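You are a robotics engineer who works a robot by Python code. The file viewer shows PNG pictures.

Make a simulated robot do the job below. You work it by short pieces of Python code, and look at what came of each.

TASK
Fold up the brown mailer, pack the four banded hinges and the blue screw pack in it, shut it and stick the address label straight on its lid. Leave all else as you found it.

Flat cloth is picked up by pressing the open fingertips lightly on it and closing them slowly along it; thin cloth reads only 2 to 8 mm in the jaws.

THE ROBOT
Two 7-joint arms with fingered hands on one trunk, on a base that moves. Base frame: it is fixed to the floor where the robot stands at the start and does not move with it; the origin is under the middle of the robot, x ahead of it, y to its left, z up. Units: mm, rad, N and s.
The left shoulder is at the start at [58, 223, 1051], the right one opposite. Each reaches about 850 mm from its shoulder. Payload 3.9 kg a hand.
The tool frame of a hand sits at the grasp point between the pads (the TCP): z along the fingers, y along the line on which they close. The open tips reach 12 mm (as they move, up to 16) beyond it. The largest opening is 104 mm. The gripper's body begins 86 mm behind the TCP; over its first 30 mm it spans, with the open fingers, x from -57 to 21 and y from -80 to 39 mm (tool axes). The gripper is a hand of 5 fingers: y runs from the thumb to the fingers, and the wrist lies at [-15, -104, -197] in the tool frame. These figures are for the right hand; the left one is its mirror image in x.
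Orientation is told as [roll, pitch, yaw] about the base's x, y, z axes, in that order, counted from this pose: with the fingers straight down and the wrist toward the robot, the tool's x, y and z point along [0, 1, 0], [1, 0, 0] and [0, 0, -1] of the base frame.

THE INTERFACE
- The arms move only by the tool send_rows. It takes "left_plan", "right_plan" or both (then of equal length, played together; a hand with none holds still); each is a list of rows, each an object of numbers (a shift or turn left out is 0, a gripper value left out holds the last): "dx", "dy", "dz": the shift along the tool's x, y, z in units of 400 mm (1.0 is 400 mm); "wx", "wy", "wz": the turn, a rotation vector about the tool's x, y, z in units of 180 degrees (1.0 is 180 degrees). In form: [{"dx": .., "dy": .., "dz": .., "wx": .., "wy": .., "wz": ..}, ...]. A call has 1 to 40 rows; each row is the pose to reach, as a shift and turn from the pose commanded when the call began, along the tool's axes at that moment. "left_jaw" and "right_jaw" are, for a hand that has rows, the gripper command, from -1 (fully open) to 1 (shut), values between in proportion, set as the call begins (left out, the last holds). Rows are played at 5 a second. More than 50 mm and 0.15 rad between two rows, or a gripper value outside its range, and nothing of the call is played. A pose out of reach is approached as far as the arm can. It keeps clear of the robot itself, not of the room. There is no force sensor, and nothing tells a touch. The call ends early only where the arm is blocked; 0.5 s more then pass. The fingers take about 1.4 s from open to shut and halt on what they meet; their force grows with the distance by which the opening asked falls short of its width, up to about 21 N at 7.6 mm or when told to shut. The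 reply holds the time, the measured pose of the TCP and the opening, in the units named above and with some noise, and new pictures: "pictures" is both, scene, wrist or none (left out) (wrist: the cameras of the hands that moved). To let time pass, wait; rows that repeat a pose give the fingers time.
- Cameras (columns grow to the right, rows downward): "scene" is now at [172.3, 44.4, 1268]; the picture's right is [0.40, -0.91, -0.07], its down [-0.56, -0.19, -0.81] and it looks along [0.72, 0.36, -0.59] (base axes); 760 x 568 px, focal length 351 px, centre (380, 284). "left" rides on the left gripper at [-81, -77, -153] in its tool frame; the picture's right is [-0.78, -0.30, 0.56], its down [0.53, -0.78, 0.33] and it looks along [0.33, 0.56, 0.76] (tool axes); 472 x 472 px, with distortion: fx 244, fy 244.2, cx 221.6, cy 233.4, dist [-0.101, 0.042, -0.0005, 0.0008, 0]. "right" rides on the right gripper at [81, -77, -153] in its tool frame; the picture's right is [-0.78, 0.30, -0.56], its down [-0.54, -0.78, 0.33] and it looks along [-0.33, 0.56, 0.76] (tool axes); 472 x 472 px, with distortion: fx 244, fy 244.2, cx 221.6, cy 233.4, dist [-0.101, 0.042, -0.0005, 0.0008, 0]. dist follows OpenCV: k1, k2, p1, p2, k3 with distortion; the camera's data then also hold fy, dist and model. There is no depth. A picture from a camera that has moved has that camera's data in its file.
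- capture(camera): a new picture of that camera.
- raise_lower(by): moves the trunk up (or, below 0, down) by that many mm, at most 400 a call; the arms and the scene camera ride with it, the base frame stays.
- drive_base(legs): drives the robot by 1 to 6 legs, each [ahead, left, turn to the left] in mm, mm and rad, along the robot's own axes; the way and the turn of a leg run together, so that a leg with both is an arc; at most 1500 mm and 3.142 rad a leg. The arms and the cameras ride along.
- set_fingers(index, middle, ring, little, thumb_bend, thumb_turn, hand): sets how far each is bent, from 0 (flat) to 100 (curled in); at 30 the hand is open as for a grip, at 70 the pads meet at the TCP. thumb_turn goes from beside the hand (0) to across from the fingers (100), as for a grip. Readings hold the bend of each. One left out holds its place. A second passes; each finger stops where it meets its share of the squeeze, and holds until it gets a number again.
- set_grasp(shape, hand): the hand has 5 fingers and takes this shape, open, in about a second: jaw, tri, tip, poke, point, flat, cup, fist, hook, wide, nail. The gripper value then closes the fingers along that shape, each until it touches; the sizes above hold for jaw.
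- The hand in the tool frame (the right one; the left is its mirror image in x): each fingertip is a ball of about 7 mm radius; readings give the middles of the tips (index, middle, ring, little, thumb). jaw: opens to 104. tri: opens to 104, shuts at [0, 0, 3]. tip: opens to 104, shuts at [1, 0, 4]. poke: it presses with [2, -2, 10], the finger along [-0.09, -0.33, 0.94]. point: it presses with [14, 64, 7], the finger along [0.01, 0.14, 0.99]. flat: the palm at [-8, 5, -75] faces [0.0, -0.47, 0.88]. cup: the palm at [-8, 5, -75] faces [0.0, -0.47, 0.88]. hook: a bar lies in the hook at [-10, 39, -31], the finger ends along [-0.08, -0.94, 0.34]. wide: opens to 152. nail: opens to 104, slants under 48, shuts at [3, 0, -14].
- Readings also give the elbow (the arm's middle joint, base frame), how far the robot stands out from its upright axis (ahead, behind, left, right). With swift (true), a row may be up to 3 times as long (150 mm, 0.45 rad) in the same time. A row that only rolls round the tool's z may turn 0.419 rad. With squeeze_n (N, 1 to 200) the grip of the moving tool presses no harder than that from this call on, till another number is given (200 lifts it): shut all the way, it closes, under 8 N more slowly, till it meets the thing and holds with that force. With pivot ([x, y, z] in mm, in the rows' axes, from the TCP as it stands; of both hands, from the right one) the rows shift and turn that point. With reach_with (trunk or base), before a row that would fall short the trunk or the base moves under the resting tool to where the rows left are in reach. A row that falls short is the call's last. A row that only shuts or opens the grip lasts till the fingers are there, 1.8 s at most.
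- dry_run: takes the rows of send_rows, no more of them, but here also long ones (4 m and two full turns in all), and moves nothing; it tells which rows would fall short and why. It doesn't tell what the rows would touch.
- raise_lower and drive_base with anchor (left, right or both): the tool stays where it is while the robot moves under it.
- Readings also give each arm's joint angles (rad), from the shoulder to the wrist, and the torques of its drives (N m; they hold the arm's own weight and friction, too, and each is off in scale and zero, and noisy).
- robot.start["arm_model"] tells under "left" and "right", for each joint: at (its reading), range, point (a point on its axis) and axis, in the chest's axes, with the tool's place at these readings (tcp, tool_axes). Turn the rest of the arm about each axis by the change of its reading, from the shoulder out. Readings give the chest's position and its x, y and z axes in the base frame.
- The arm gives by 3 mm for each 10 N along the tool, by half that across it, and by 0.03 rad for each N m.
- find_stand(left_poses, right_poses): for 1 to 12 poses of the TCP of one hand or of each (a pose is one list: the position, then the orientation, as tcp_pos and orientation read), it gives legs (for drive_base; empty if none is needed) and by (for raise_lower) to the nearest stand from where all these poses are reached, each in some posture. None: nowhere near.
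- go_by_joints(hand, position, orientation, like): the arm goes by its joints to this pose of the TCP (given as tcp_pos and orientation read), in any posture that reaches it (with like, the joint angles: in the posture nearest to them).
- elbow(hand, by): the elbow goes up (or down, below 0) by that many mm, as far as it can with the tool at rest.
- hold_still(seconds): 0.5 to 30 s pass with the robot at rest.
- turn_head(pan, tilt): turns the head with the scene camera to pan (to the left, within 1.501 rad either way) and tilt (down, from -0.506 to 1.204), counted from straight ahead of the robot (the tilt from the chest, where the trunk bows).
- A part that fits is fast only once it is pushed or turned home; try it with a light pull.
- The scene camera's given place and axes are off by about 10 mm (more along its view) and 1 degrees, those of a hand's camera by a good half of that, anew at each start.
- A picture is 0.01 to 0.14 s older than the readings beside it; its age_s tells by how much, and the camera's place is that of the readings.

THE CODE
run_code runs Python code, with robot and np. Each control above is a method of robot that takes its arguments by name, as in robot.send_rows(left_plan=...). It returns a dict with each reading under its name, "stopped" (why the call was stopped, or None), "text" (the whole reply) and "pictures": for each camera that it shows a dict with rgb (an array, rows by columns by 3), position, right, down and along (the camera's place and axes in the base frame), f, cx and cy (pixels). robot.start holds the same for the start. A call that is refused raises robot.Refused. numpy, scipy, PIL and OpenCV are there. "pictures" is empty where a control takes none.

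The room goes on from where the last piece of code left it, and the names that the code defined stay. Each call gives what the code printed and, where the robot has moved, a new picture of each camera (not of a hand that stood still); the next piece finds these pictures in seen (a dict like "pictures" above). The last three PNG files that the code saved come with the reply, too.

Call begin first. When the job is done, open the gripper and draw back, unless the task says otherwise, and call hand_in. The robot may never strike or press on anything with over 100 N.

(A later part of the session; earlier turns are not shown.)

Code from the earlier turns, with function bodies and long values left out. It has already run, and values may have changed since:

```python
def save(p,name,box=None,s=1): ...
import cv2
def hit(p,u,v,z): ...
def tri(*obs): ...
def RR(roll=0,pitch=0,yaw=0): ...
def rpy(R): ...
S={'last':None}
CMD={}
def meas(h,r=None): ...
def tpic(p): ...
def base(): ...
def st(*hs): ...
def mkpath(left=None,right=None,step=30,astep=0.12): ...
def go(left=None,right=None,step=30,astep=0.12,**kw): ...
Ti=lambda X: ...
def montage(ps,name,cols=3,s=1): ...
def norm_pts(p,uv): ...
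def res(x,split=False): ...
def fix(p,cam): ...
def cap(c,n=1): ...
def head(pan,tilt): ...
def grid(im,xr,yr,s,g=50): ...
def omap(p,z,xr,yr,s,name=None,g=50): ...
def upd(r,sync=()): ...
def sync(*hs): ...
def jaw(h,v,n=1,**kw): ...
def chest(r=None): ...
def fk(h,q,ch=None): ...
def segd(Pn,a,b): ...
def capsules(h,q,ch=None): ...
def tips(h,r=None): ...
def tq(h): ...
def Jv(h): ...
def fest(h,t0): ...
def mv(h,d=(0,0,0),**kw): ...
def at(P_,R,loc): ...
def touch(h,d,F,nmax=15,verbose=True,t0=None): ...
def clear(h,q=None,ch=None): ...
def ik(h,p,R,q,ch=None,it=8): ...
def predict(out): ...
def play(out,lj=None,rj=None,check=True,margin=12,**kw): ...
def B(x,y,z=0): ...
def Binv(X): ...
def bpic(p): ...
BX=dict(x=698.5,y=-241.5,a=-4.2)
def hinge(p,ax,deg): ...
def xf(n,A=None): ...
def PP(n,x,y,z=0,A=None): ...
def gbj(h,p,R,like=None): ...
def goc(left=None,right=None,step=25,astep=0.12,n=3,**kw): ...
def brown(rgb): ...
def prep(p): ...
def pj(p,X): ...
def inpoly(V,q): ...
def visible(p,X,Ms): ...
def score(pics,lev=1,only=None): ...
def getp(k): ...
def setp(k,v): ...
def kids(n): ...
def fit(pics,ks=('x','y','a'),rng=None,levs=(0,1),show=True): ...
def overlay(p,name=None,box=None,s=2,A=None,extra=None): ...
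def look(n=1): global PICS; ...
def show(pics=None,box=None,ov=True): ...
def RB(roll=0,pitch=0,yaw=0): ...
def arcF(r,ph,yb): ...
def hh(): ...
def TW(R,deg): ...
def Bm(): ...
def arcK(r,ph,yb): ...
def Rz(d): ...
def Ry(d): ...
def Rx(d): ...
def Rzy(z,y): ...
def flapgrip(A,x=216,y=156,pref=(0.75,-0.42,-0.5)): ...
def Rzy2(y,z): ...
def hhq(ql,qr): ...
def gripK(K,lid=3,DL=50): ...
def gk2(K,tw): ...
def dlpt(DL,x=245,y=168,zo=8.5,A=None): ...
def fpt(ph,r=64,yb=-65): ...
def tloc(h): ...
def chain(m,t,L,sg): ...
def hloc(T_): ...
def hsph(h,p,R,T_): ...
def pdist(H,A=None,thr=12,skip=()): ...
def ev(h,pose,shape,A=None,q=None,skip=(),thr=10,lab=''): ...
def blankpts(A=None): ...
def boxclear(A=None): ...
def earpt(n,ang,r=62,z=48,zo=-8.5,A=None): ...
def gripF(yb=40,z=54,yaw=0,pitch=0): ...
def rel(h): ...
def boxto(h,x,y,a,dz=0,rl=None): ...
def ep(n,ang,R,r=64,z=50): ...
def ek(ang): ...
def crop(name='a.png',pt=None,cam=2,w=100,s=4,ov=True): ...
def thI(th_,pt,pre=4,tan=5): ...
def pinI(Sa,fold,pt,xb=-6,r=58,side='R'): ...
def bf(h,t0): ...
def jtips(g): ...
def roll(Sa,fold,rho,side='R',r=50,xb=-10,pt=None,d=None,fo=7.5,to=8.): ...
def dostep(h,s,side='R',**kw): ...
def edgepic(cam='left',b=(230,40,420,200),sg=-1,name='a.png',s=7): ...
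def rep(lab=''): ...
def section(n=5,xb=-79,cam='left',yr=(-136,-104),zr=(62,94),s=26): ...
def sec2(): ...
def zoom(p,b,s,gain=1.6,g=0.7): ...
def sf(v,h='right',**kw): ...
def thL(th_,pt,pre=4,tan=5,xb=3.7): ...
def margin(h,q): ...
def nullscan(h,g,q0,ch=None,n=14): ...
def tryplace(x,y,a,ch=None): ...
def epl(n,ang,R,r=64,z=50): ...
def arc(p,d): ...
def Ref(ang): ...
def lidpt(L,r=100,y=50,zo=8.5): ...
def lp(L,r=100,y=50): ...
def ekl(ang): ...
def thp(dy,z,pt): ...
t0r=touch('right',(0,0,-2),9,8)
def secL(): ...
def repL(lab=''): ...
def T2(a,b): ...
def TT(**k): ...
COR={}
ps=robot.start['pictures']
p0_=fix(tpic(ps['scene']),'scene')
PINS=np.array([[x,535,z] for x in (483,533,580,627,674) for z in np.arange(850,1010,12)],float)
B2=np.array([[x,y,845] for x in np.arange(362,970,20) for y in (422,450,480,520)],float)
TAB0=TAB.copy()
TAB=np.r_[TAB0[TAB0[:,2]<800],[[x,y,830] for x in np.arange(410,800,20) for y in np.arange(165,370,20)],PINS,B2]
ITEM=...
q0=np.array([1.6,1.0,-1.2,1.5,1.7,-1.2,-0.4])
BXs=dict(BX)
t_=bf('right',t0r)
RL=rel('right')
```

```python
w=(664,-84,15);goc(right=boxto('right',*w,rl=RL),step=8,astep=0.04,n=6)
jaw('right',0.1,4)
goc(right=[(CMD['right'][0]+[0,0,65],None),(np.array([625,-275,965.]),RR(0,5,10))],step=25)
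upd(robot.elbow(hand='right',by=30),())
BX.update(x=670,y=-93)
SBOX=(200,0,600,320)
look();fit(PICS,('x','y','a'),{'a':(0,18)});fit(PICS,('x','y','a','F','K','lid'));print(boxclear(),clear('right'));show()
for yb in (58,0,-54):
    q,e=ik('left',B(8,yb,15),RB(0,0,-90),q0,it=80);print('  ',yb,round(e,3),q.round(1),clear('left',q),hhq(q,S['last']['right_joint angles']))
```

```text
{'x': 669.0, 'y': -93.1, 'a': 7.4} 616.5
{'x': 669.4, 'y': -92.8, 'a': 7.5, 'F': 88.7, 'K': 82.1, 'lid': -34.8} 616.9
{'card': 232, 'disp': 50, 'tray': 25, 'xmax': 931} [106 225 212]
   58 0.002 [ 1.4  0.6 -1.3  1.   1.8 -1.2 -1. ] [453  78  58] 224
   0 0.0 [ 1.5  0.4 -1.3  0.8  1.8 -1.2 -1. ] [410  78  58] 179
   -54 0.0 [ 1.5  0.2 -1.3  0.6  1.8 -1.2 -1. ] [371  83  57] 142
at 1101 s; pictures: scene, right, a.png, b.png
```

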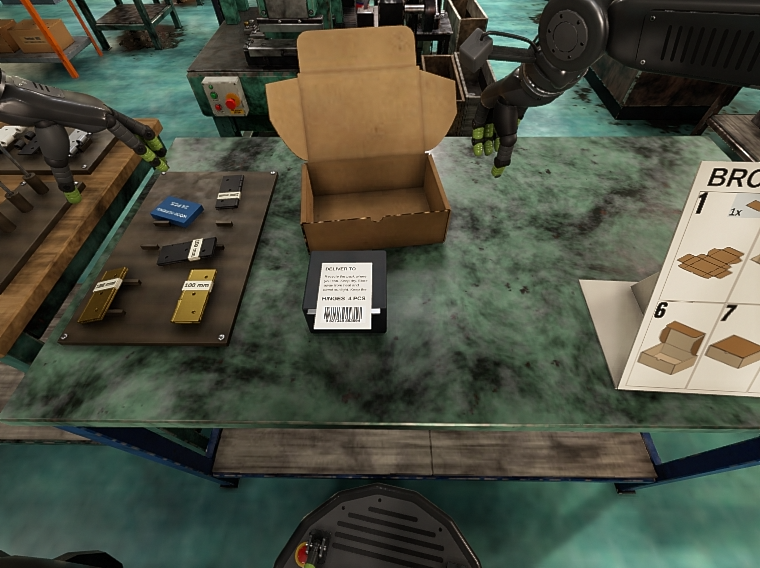

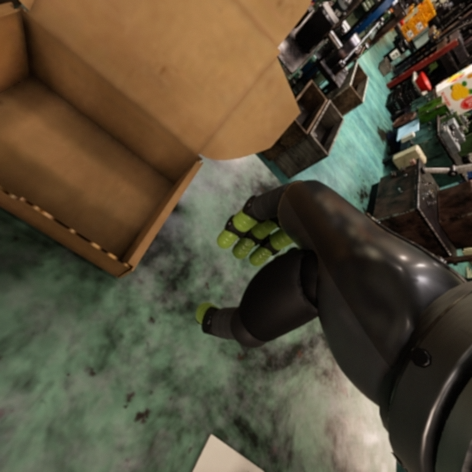

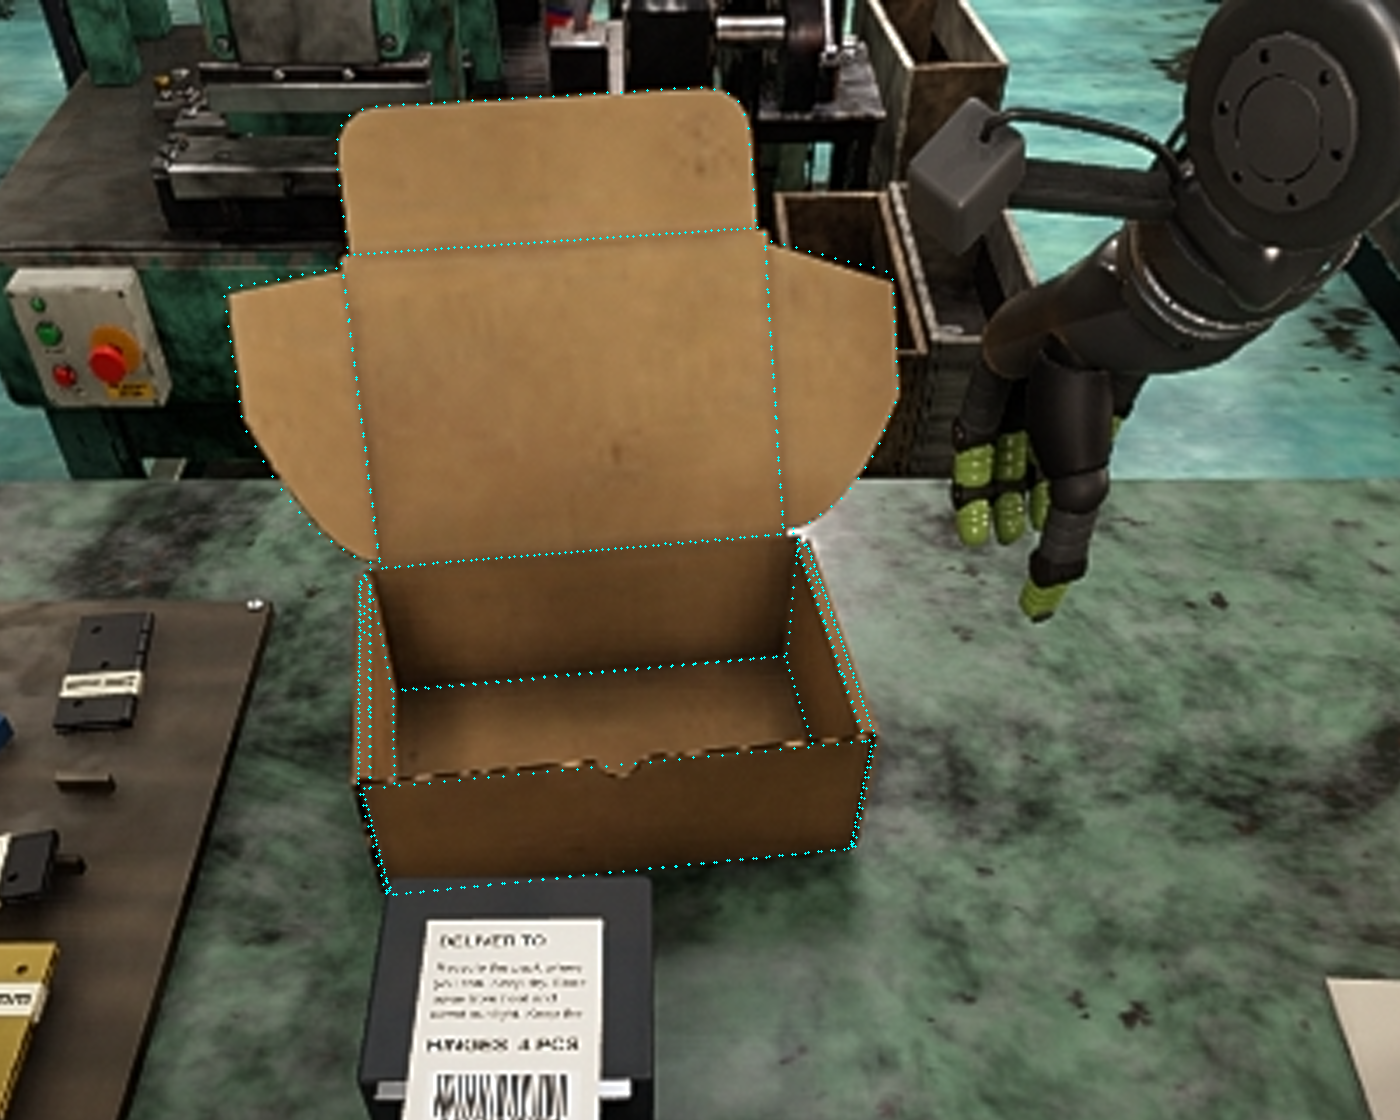

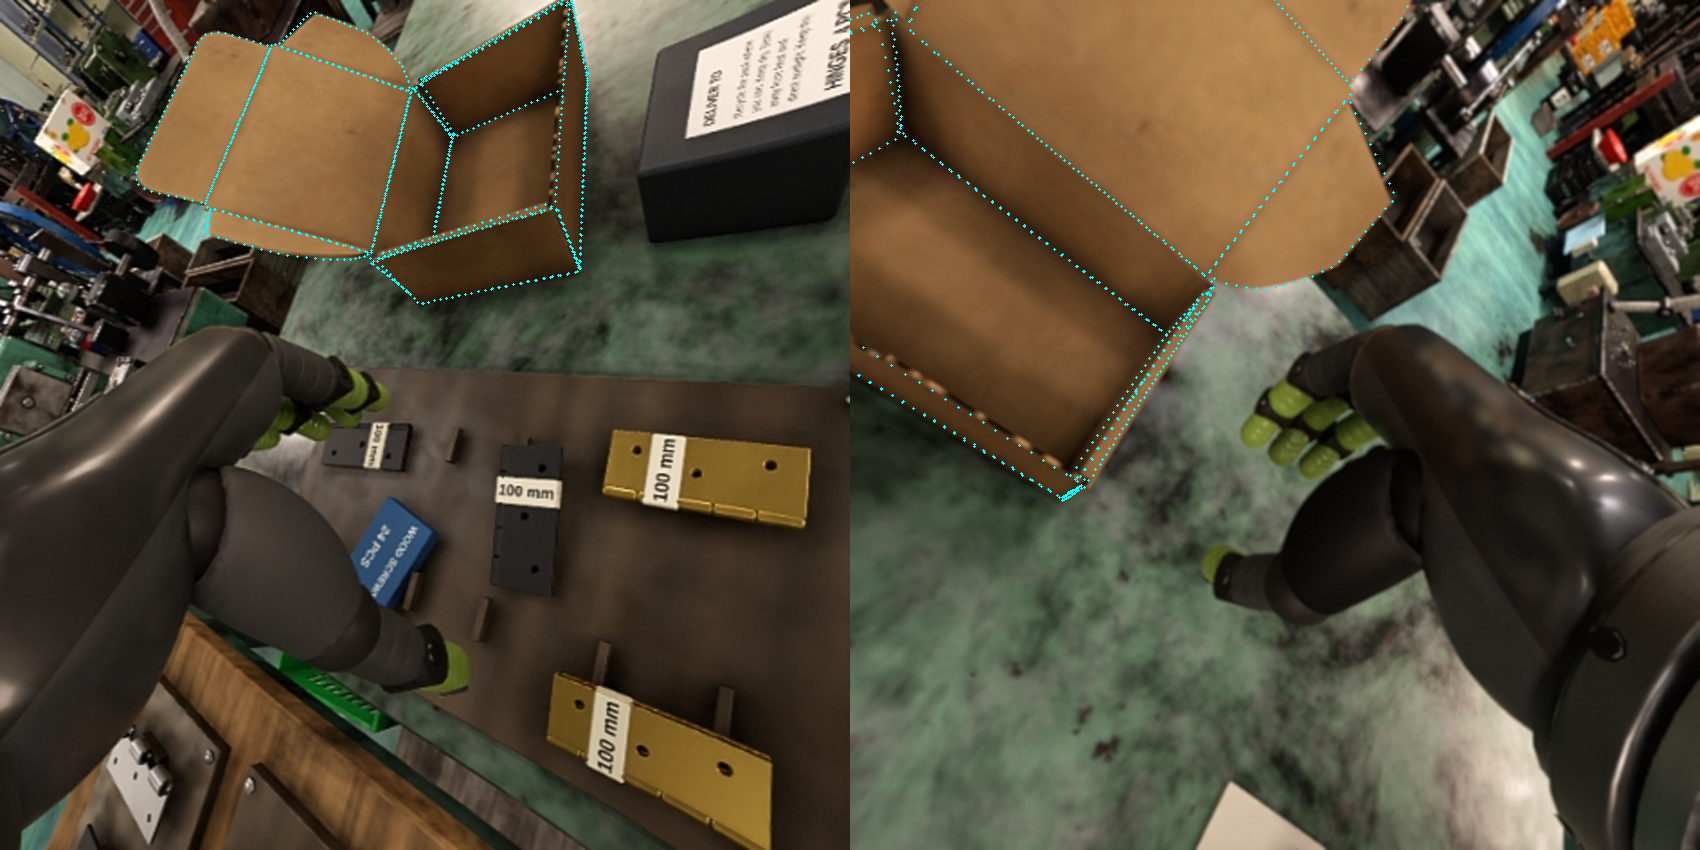

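```python
def ovp(p,X,s=2.4,box=None,col=(0,255,255)):
    im=cv2.resize(p['rgb'],None,fx=s,fy=s,interpolation=cv2.INTER_CUBIC)
    for u in pj(p,np.atleast_2d(np.array(X,float))): cv2.circle(im,tuple(int(v) for v in((u+.5)*s-.5).round()),3,col,1)
    if box: im=im[int(box[1]*s):int(box[3]*s),int(box[0]*s):int(box[2]*s)]
    return im
COR['H1']=np.r_[COR['H1'],[COR['H1'][0]+COR['H1'][2]-COR['H1'][1]]]
Rg=RR(0,0,-89.3);G=np.array([464,188.3,828.])
goc(left=[(G+[0,0,110],Rg),(G+[0,0,35],Rg)],lj=-0.25,step=25)
jaw('left',-0.25,2);print(np.array(S['last']['left_fingertips']).round(1),tips('left').round(1));st('left')
p=cap('left',2);save(ovp(p,COR['H1']),'a.png')
```

```text
[[ -6.5  39.2   4.1]
 [ 10.9  38.9   4.5]
 [ 27.6  41.7   0. ]
 [ 42.4  41.5 -13. ]
 [ -0.1 -39.9   3.4]] [[459.3 148.4 861.1]
 [476.7 149.1 860.7]
 [493.5 146.6 865.2]
 [508.2 147.1 878.2]
 [464.1 227.6 862. ]]
left: p=[465.  187.7 865.3] rpy=[  0.    0.2 -88.9] err=[ 1.  -0.6  2.3] rot=[0.2 0.  0.4] w=67.4 elbow=[ 203.  422. 1078.]
    q [1.396, 1.491, -1.319, 1.822, 2.112, -1.223, -1.147] bend [45.0, 45.0, 45.0, 44.0, 44.0, 99.0]
  t 1107.6 base (array([ 10.801, -98.08 ]), -0.19499999999999995) chest [  19.  -98. 1090.] [-210.0, 181.0]
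at 1108 s; pictures: scene, left, a.png
```

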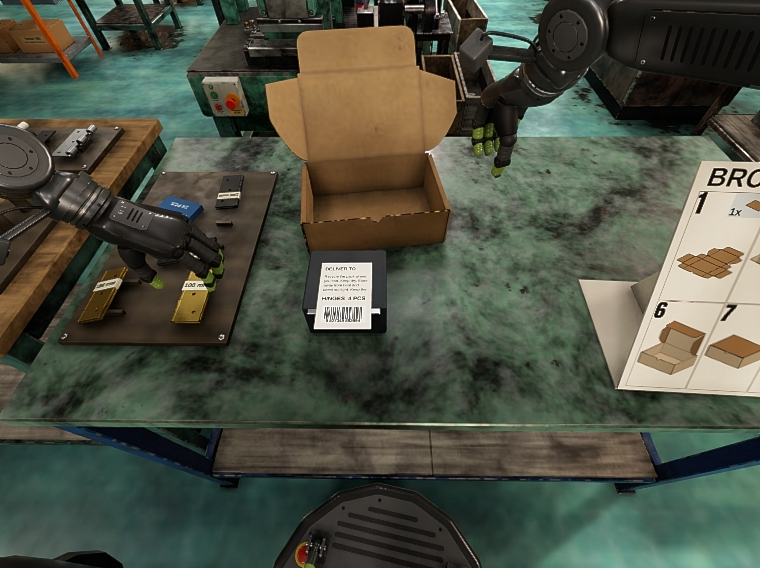

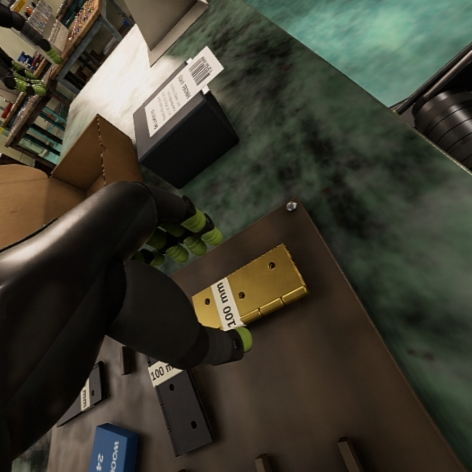

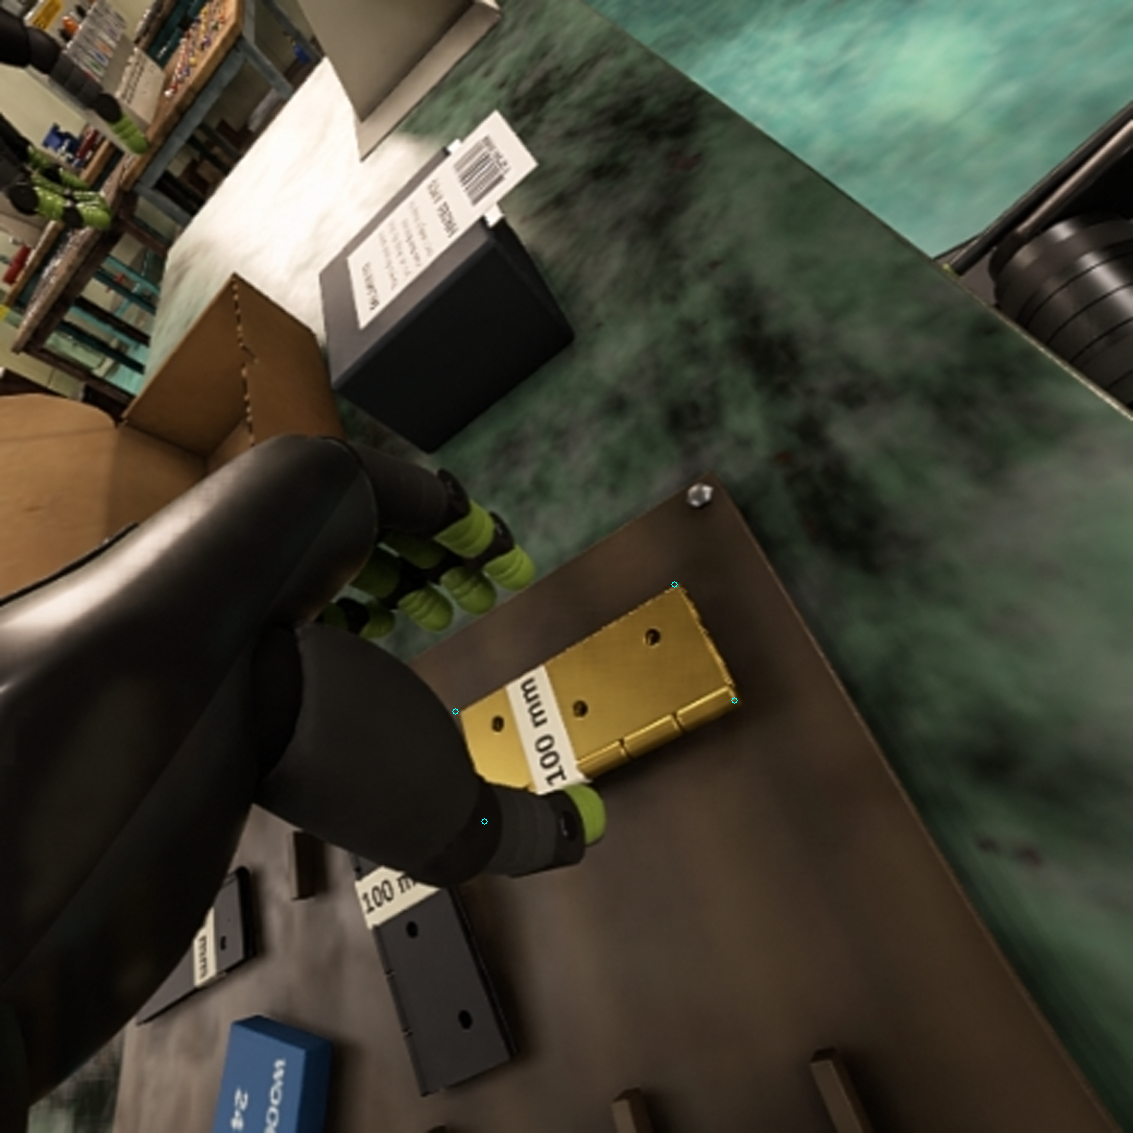

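```python
t0l=tq('left')
goc(left=[(G+[0,0,-3.5],Rg)],step=10);print(tips('left').round(1),fest('left',t0l).round(1))
print(jaw('left',1,5,squeeze_n=200),tips('left').round(1))
im1=ovp(cap('left'),COR['H1'],2.4,(120,150,400,400))
mv('left',(0,0,16),step=8);mv('left',(0,0,40),step=15)
print(S['last']['left_width'],fest('left',t0l).round(1))
montage([im1,ovp(cap('left'),COR['H1']+[0,0,56],2.4,(120,150,400,400))],'a.png',2)
```

```text
[[459.2 147.3 820.3]
 [476.6 147.9 819.9]
 [493.4 145.5 824.4]
 [508.1 145.9 837.4]
 [464.  226.5 821.2]] [0.1 0.1 0.6]
14.9 [[458.4 183.3 822.6]
 [476.4 179.7 823.8]
 [491.9 170.2 824.9]
 [508.3 171.7 836.2]
 [463.1 193.2 824.8]]
0.2 [ 0.2 -0.5  0.1]
at 1114 s; pictures: scene, left, a.png
```

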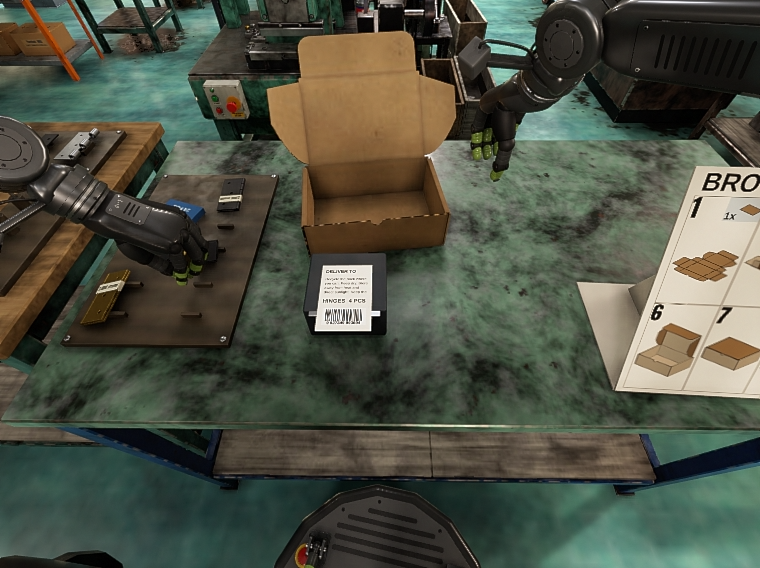

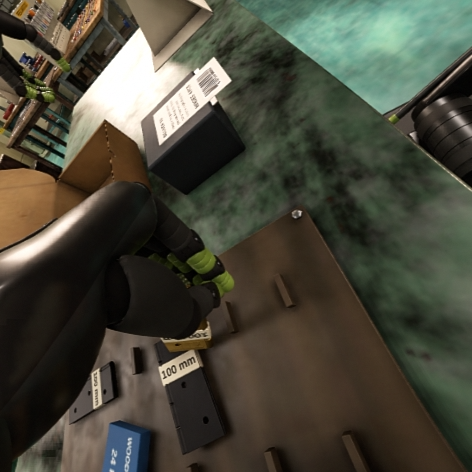

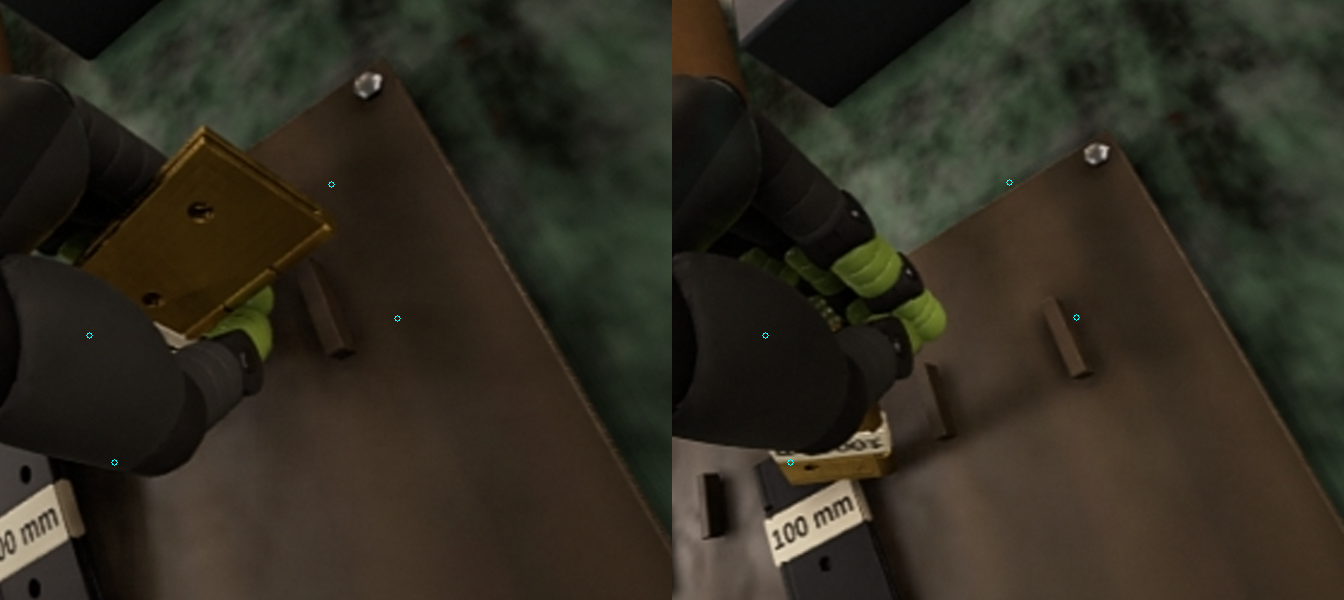

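```python
look(3)
save(zoom(PICS[0],(100,190,290,340),6,1.4),'a.png');save(zoom(PICS[1],(100,240,300,420),5,1.6),'b.png');print(tips('left').round(),S['last']['left_bend'])
```

```text
[[460. 187. 880.]
 [476. 183. 878.]
 [491. 176. 883.]
 [506. 178. 895.]
 [468. 188. 883.]] [71.0, 71.0, 68.0, 70.0, 70.0, 100.0]
at 1114 s; pictures: a.png, b.png
```

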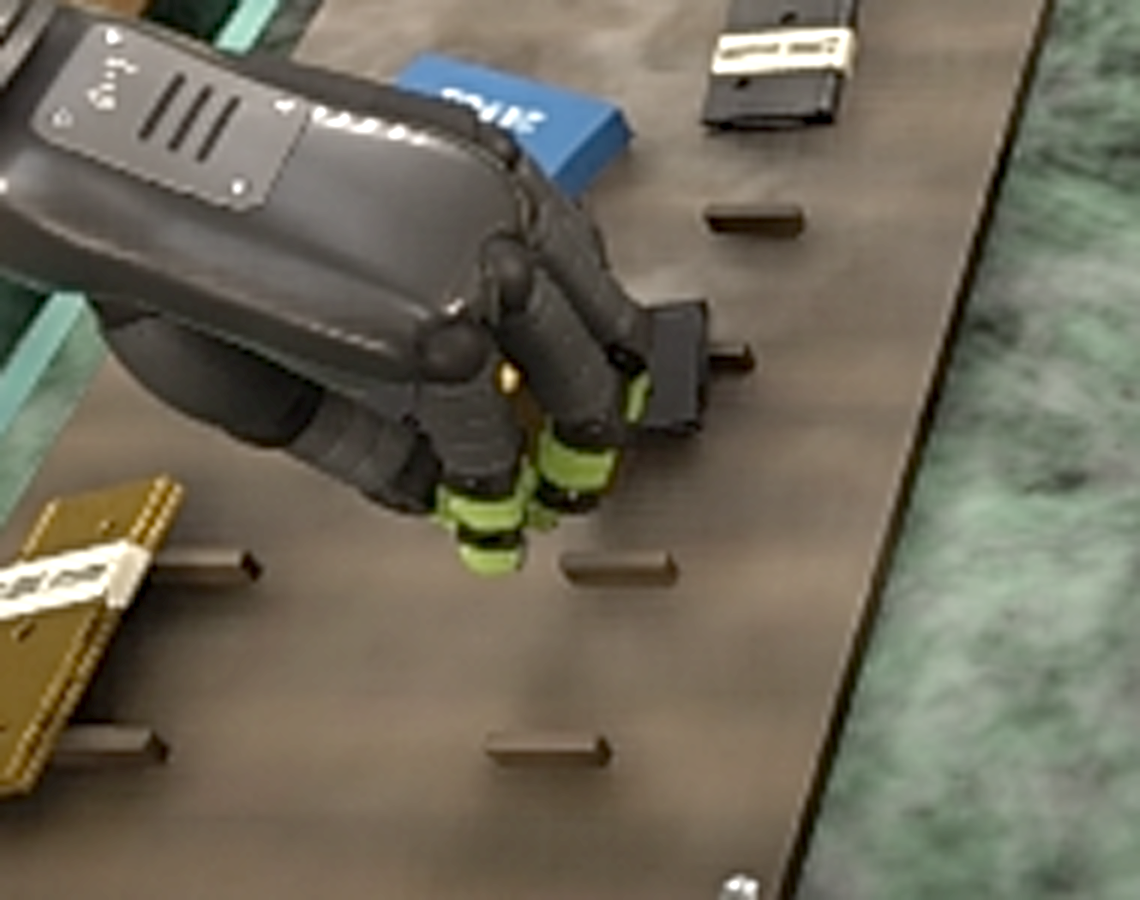

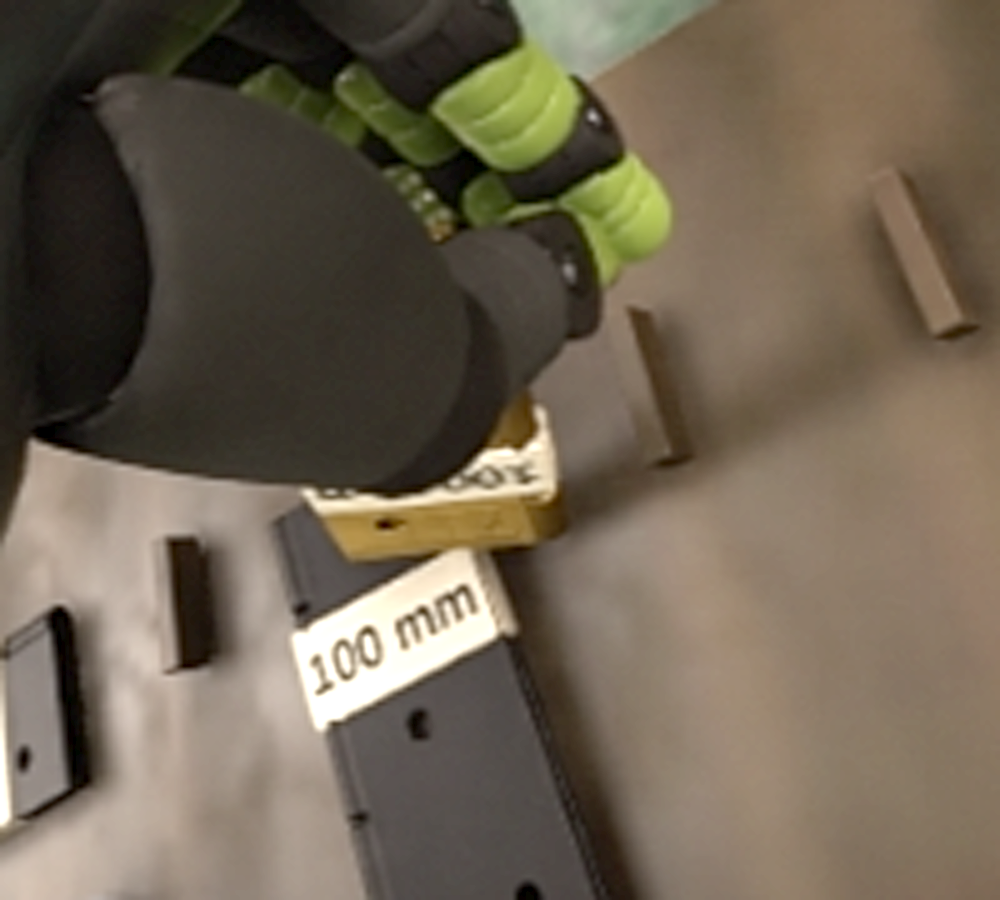

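```python
for u in ((170,351.5),(207,349),(213,344)): print(hit(PICS[1],*u,807).round(1),hit(PICS[1],*u,820).round(1))
for u in ((161,337.5),(209,339)): print('band',[hit(PICS[1],*u,z).round() for z in (825,835,845)])
ims=[]
for d in ((-4,0,-14),(-4,0,-14),(-2,0,-12)):
    mv('left',d,step=5);print(tips('left')[[0,1,2]].round(),fest('left',t0l).round(1));ims.append(zoom(cap('left'),(100,180,330,420),2.6,1.4))
montage(ims,'a.png',3)
```

```text
[591.2 196.1 807. ] [578.7 199.5 820. ]
[540.7 209.4 807. ] [531.2 212.  820. ]
[532.  207.2 807. ] [523.1 210.  820. ]
band [array([584., 183., 825.]), array([573., 187., 835.]), array([563., 190., 845.])]
band [array([523., 205., 825.]), array([516., 208., 835.]), array([509., 210., 845.])]
[[454. 187. 862.]
 [471. 183. 862.]
 [487. 180. 866.]] [-0.6 -0.7 -0.6]
[[450. 187. 850.]
 [466. 184. 849.]
 [482. 180. 853.]] [-0.4 -0.9 -0.9]
[[447. 188. 838.]
 [466. 184. 836.]
 [480. 181. 840.]] [-0.8 -0.1  0.1]
at 1117 s; pictures: scene, left, a.png
```

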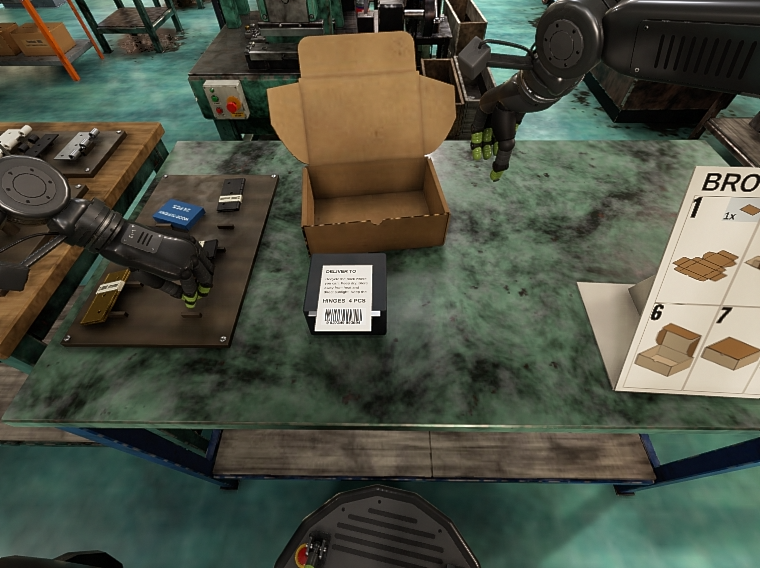

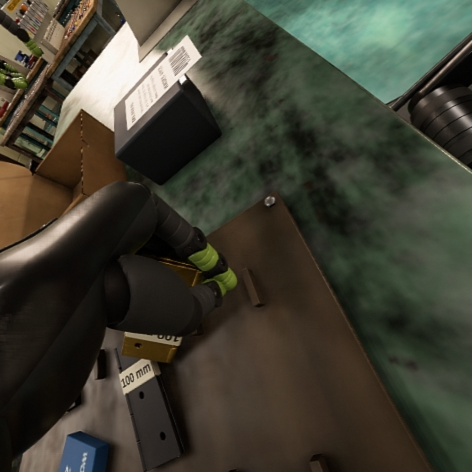

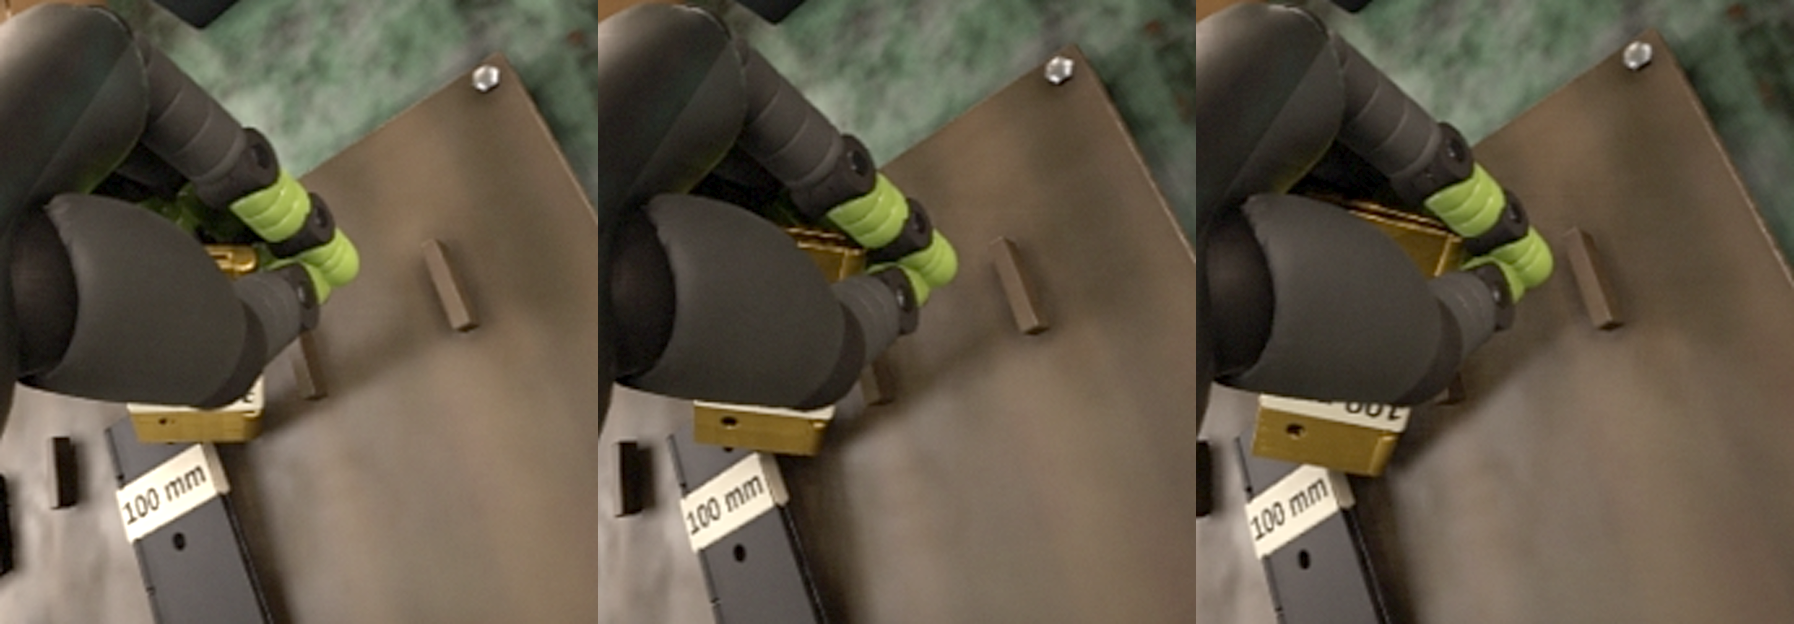

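```python
Rv=RR(0,-12,80)
path=[(np.array([590,-170,985.]),RR(0,0,45)),(np.array([570,10,950.]),Rv)]
q=None
for w in mkpath(right=path,step=60,astep=.3)['right']: q=ev('right',w,'open',q=q);print('   ',hhq(S['last']['left_joint angles'],q))
goc(right=path,step=25)
look(3);u=pj(PICS[2],np.array([[510,195,840.]]))[0].astype(int);print(u)
save(zoom(PICS[2],(max(0,u[0]-90),max(0,u[1]-80),u[0]+90,u[1]+80),6,1.5),'a.png')
```

```text
right [ 613. -240.  972.] e0.000 [ 2.1  0.3 -2.   1.3  1.9 -0.8  0.4] [111 201 215] {}
    361
 right [ 602. -205.  978.] e0.000 [ 2.1  0.3 -1.9  1.3  1.9 -0.8  0.2] [115 184 222] {}
    350
 right [ 590. -170.  985.] e0.000 [ 2.   0.3 -1.9  1.3  2.  -0.8 -0. ] [110 172 229] {}
    333
 right [ 585. -125.  976.] e0.000 [ 2.   0.2 -1.8  1.3  2.  -0.8 -0.2] [ 97 153 220] {}
    291
 right [580. -80. 968.] e0.000 [ 1.9  0.1 -1.7  1.2  2.  -0.8 -0.3] [ 90 142 211] {}
    249
 right [575. -35. 959.] e0.000 [ 1.8  0.  -1.6  1.1  2.1 -0.9 -0.5] [ 91 132 202] {}
    207
 right [570.  10. 950.] e0.000 [ 1.7 -0.1 -1.6  0.9  2.1 -0.9 -0.7] [107 122 192] {}
    167
[148 175]
at 1123 s; pictures: scene, right, a.png
```

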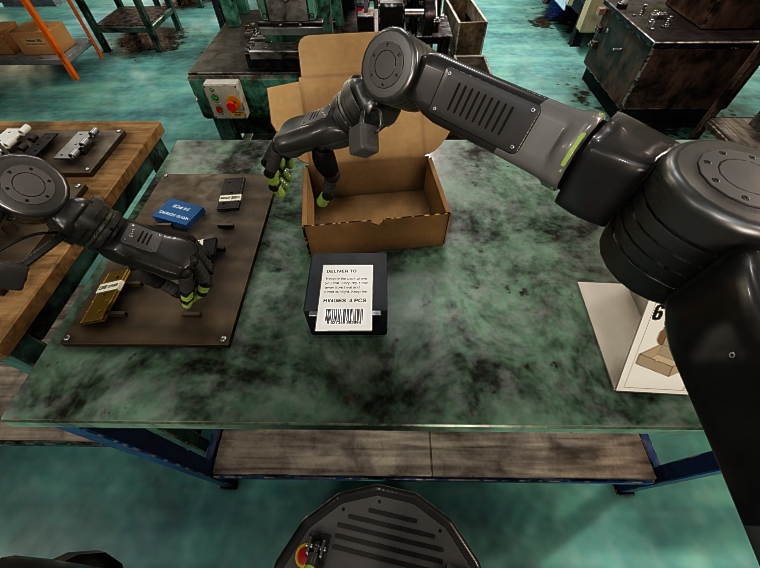

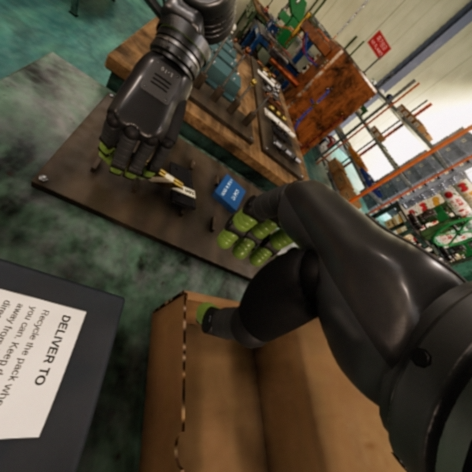

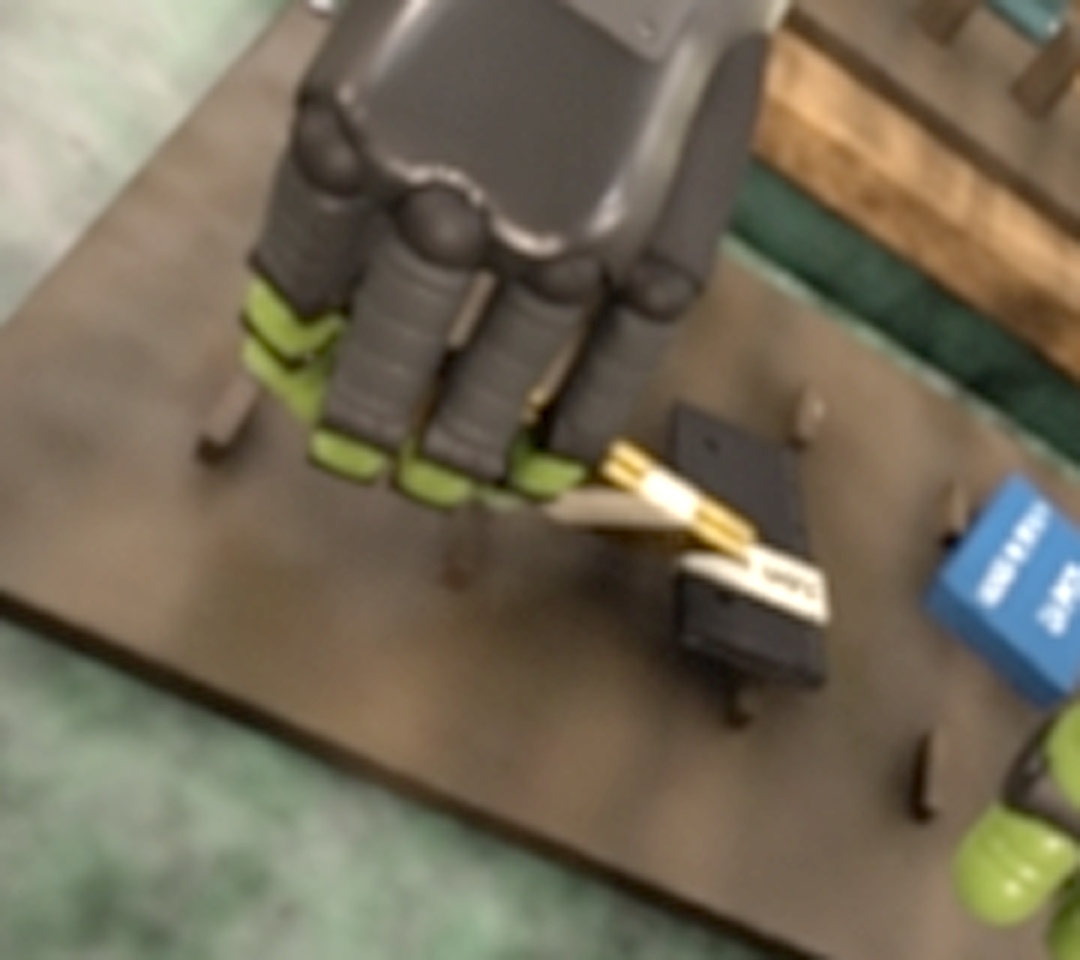

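```python
save(zoom(PICS[1],(90,220,260,390),6,1.5),'a.png')
print(tri((PICS[2],58+745/6,95+545/6),(PICS[1],123,353)))
print(tri((PICS[2],58+685/6,95+505/6),(PICS[1],125,335)))
print(tips('left').round())
```

```text
(array([559.544, 202.649, 844.376]), [2.1, 2.1])
(array([539.58 , 193.802, 854.728]), [0.9, 0.9])
[[446. 190. 839.]
 [467. 183. 836.]
 [482. 180. 842.]
 [497. 175. 854.]
 [457. 186. 842.]]
at 1123 s; pictures: a.png
```

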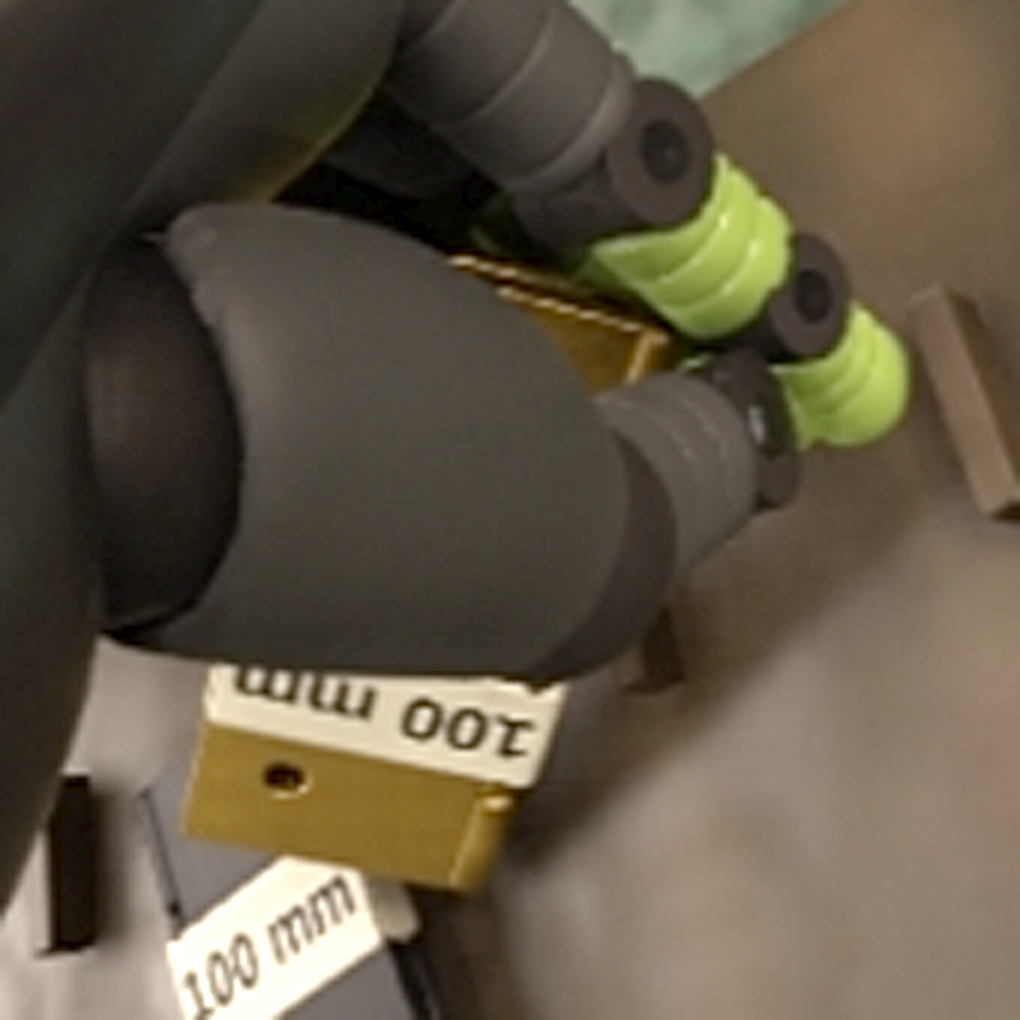

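```python
mv('left',(4,0,-6),step=3);mv('left',(4,0,-6),step=3);print(tips('left').round(),fest('left',t0l).round(1))
ims=[zoom(cap('left'),(90,180,330,420),2,1.4)]
for g_ in (0.8,0.65,0.5,0.35,0.2):
    jaw('left',g_,2);print(g_,tips('left')[[0,1,4]].round().tolist());ims.append(zoom(cap('left'),(90,180,330,420),2,1.4))
montage(ims,'a.png',3)
p=cap('right',2);save(zoom(p,(58,95,238,255),5,1.5),'b.png')
```

```text
[[457. 192. 827.]
 [473. 184. 823.]
 [489. 183. 831.]
 [504. 176. 842.]
 [467. 188. 830.]] [-1.1 -0.2  0.1]
0.8 [[456.0, 175.0, 825.0], [474.0, 176.0, 825.0], [462.0, 200.0, 827.0]]
0.65 [[457.0, 172.0, 826.0], [473.0, 171.0, 825.0], [461.0, 206.0, 827.0]]
0.5 [[456.0, 167.0, 825.0], [474.0, 168.0, 825.0], [462.0, 209.0, 827.0]]
0.35 [[456.0, 164.0, 825.0], [474.0, 163.0, 825.0], [461.0, 212.0, 827.0]]
0.2 [[456.0, 160.0, 825.0], [473.0, 160.0, 826.0], [462.0, 216.0, 827.0]]
at 1130 s; pictures: scene, left, a.png, b.png
```

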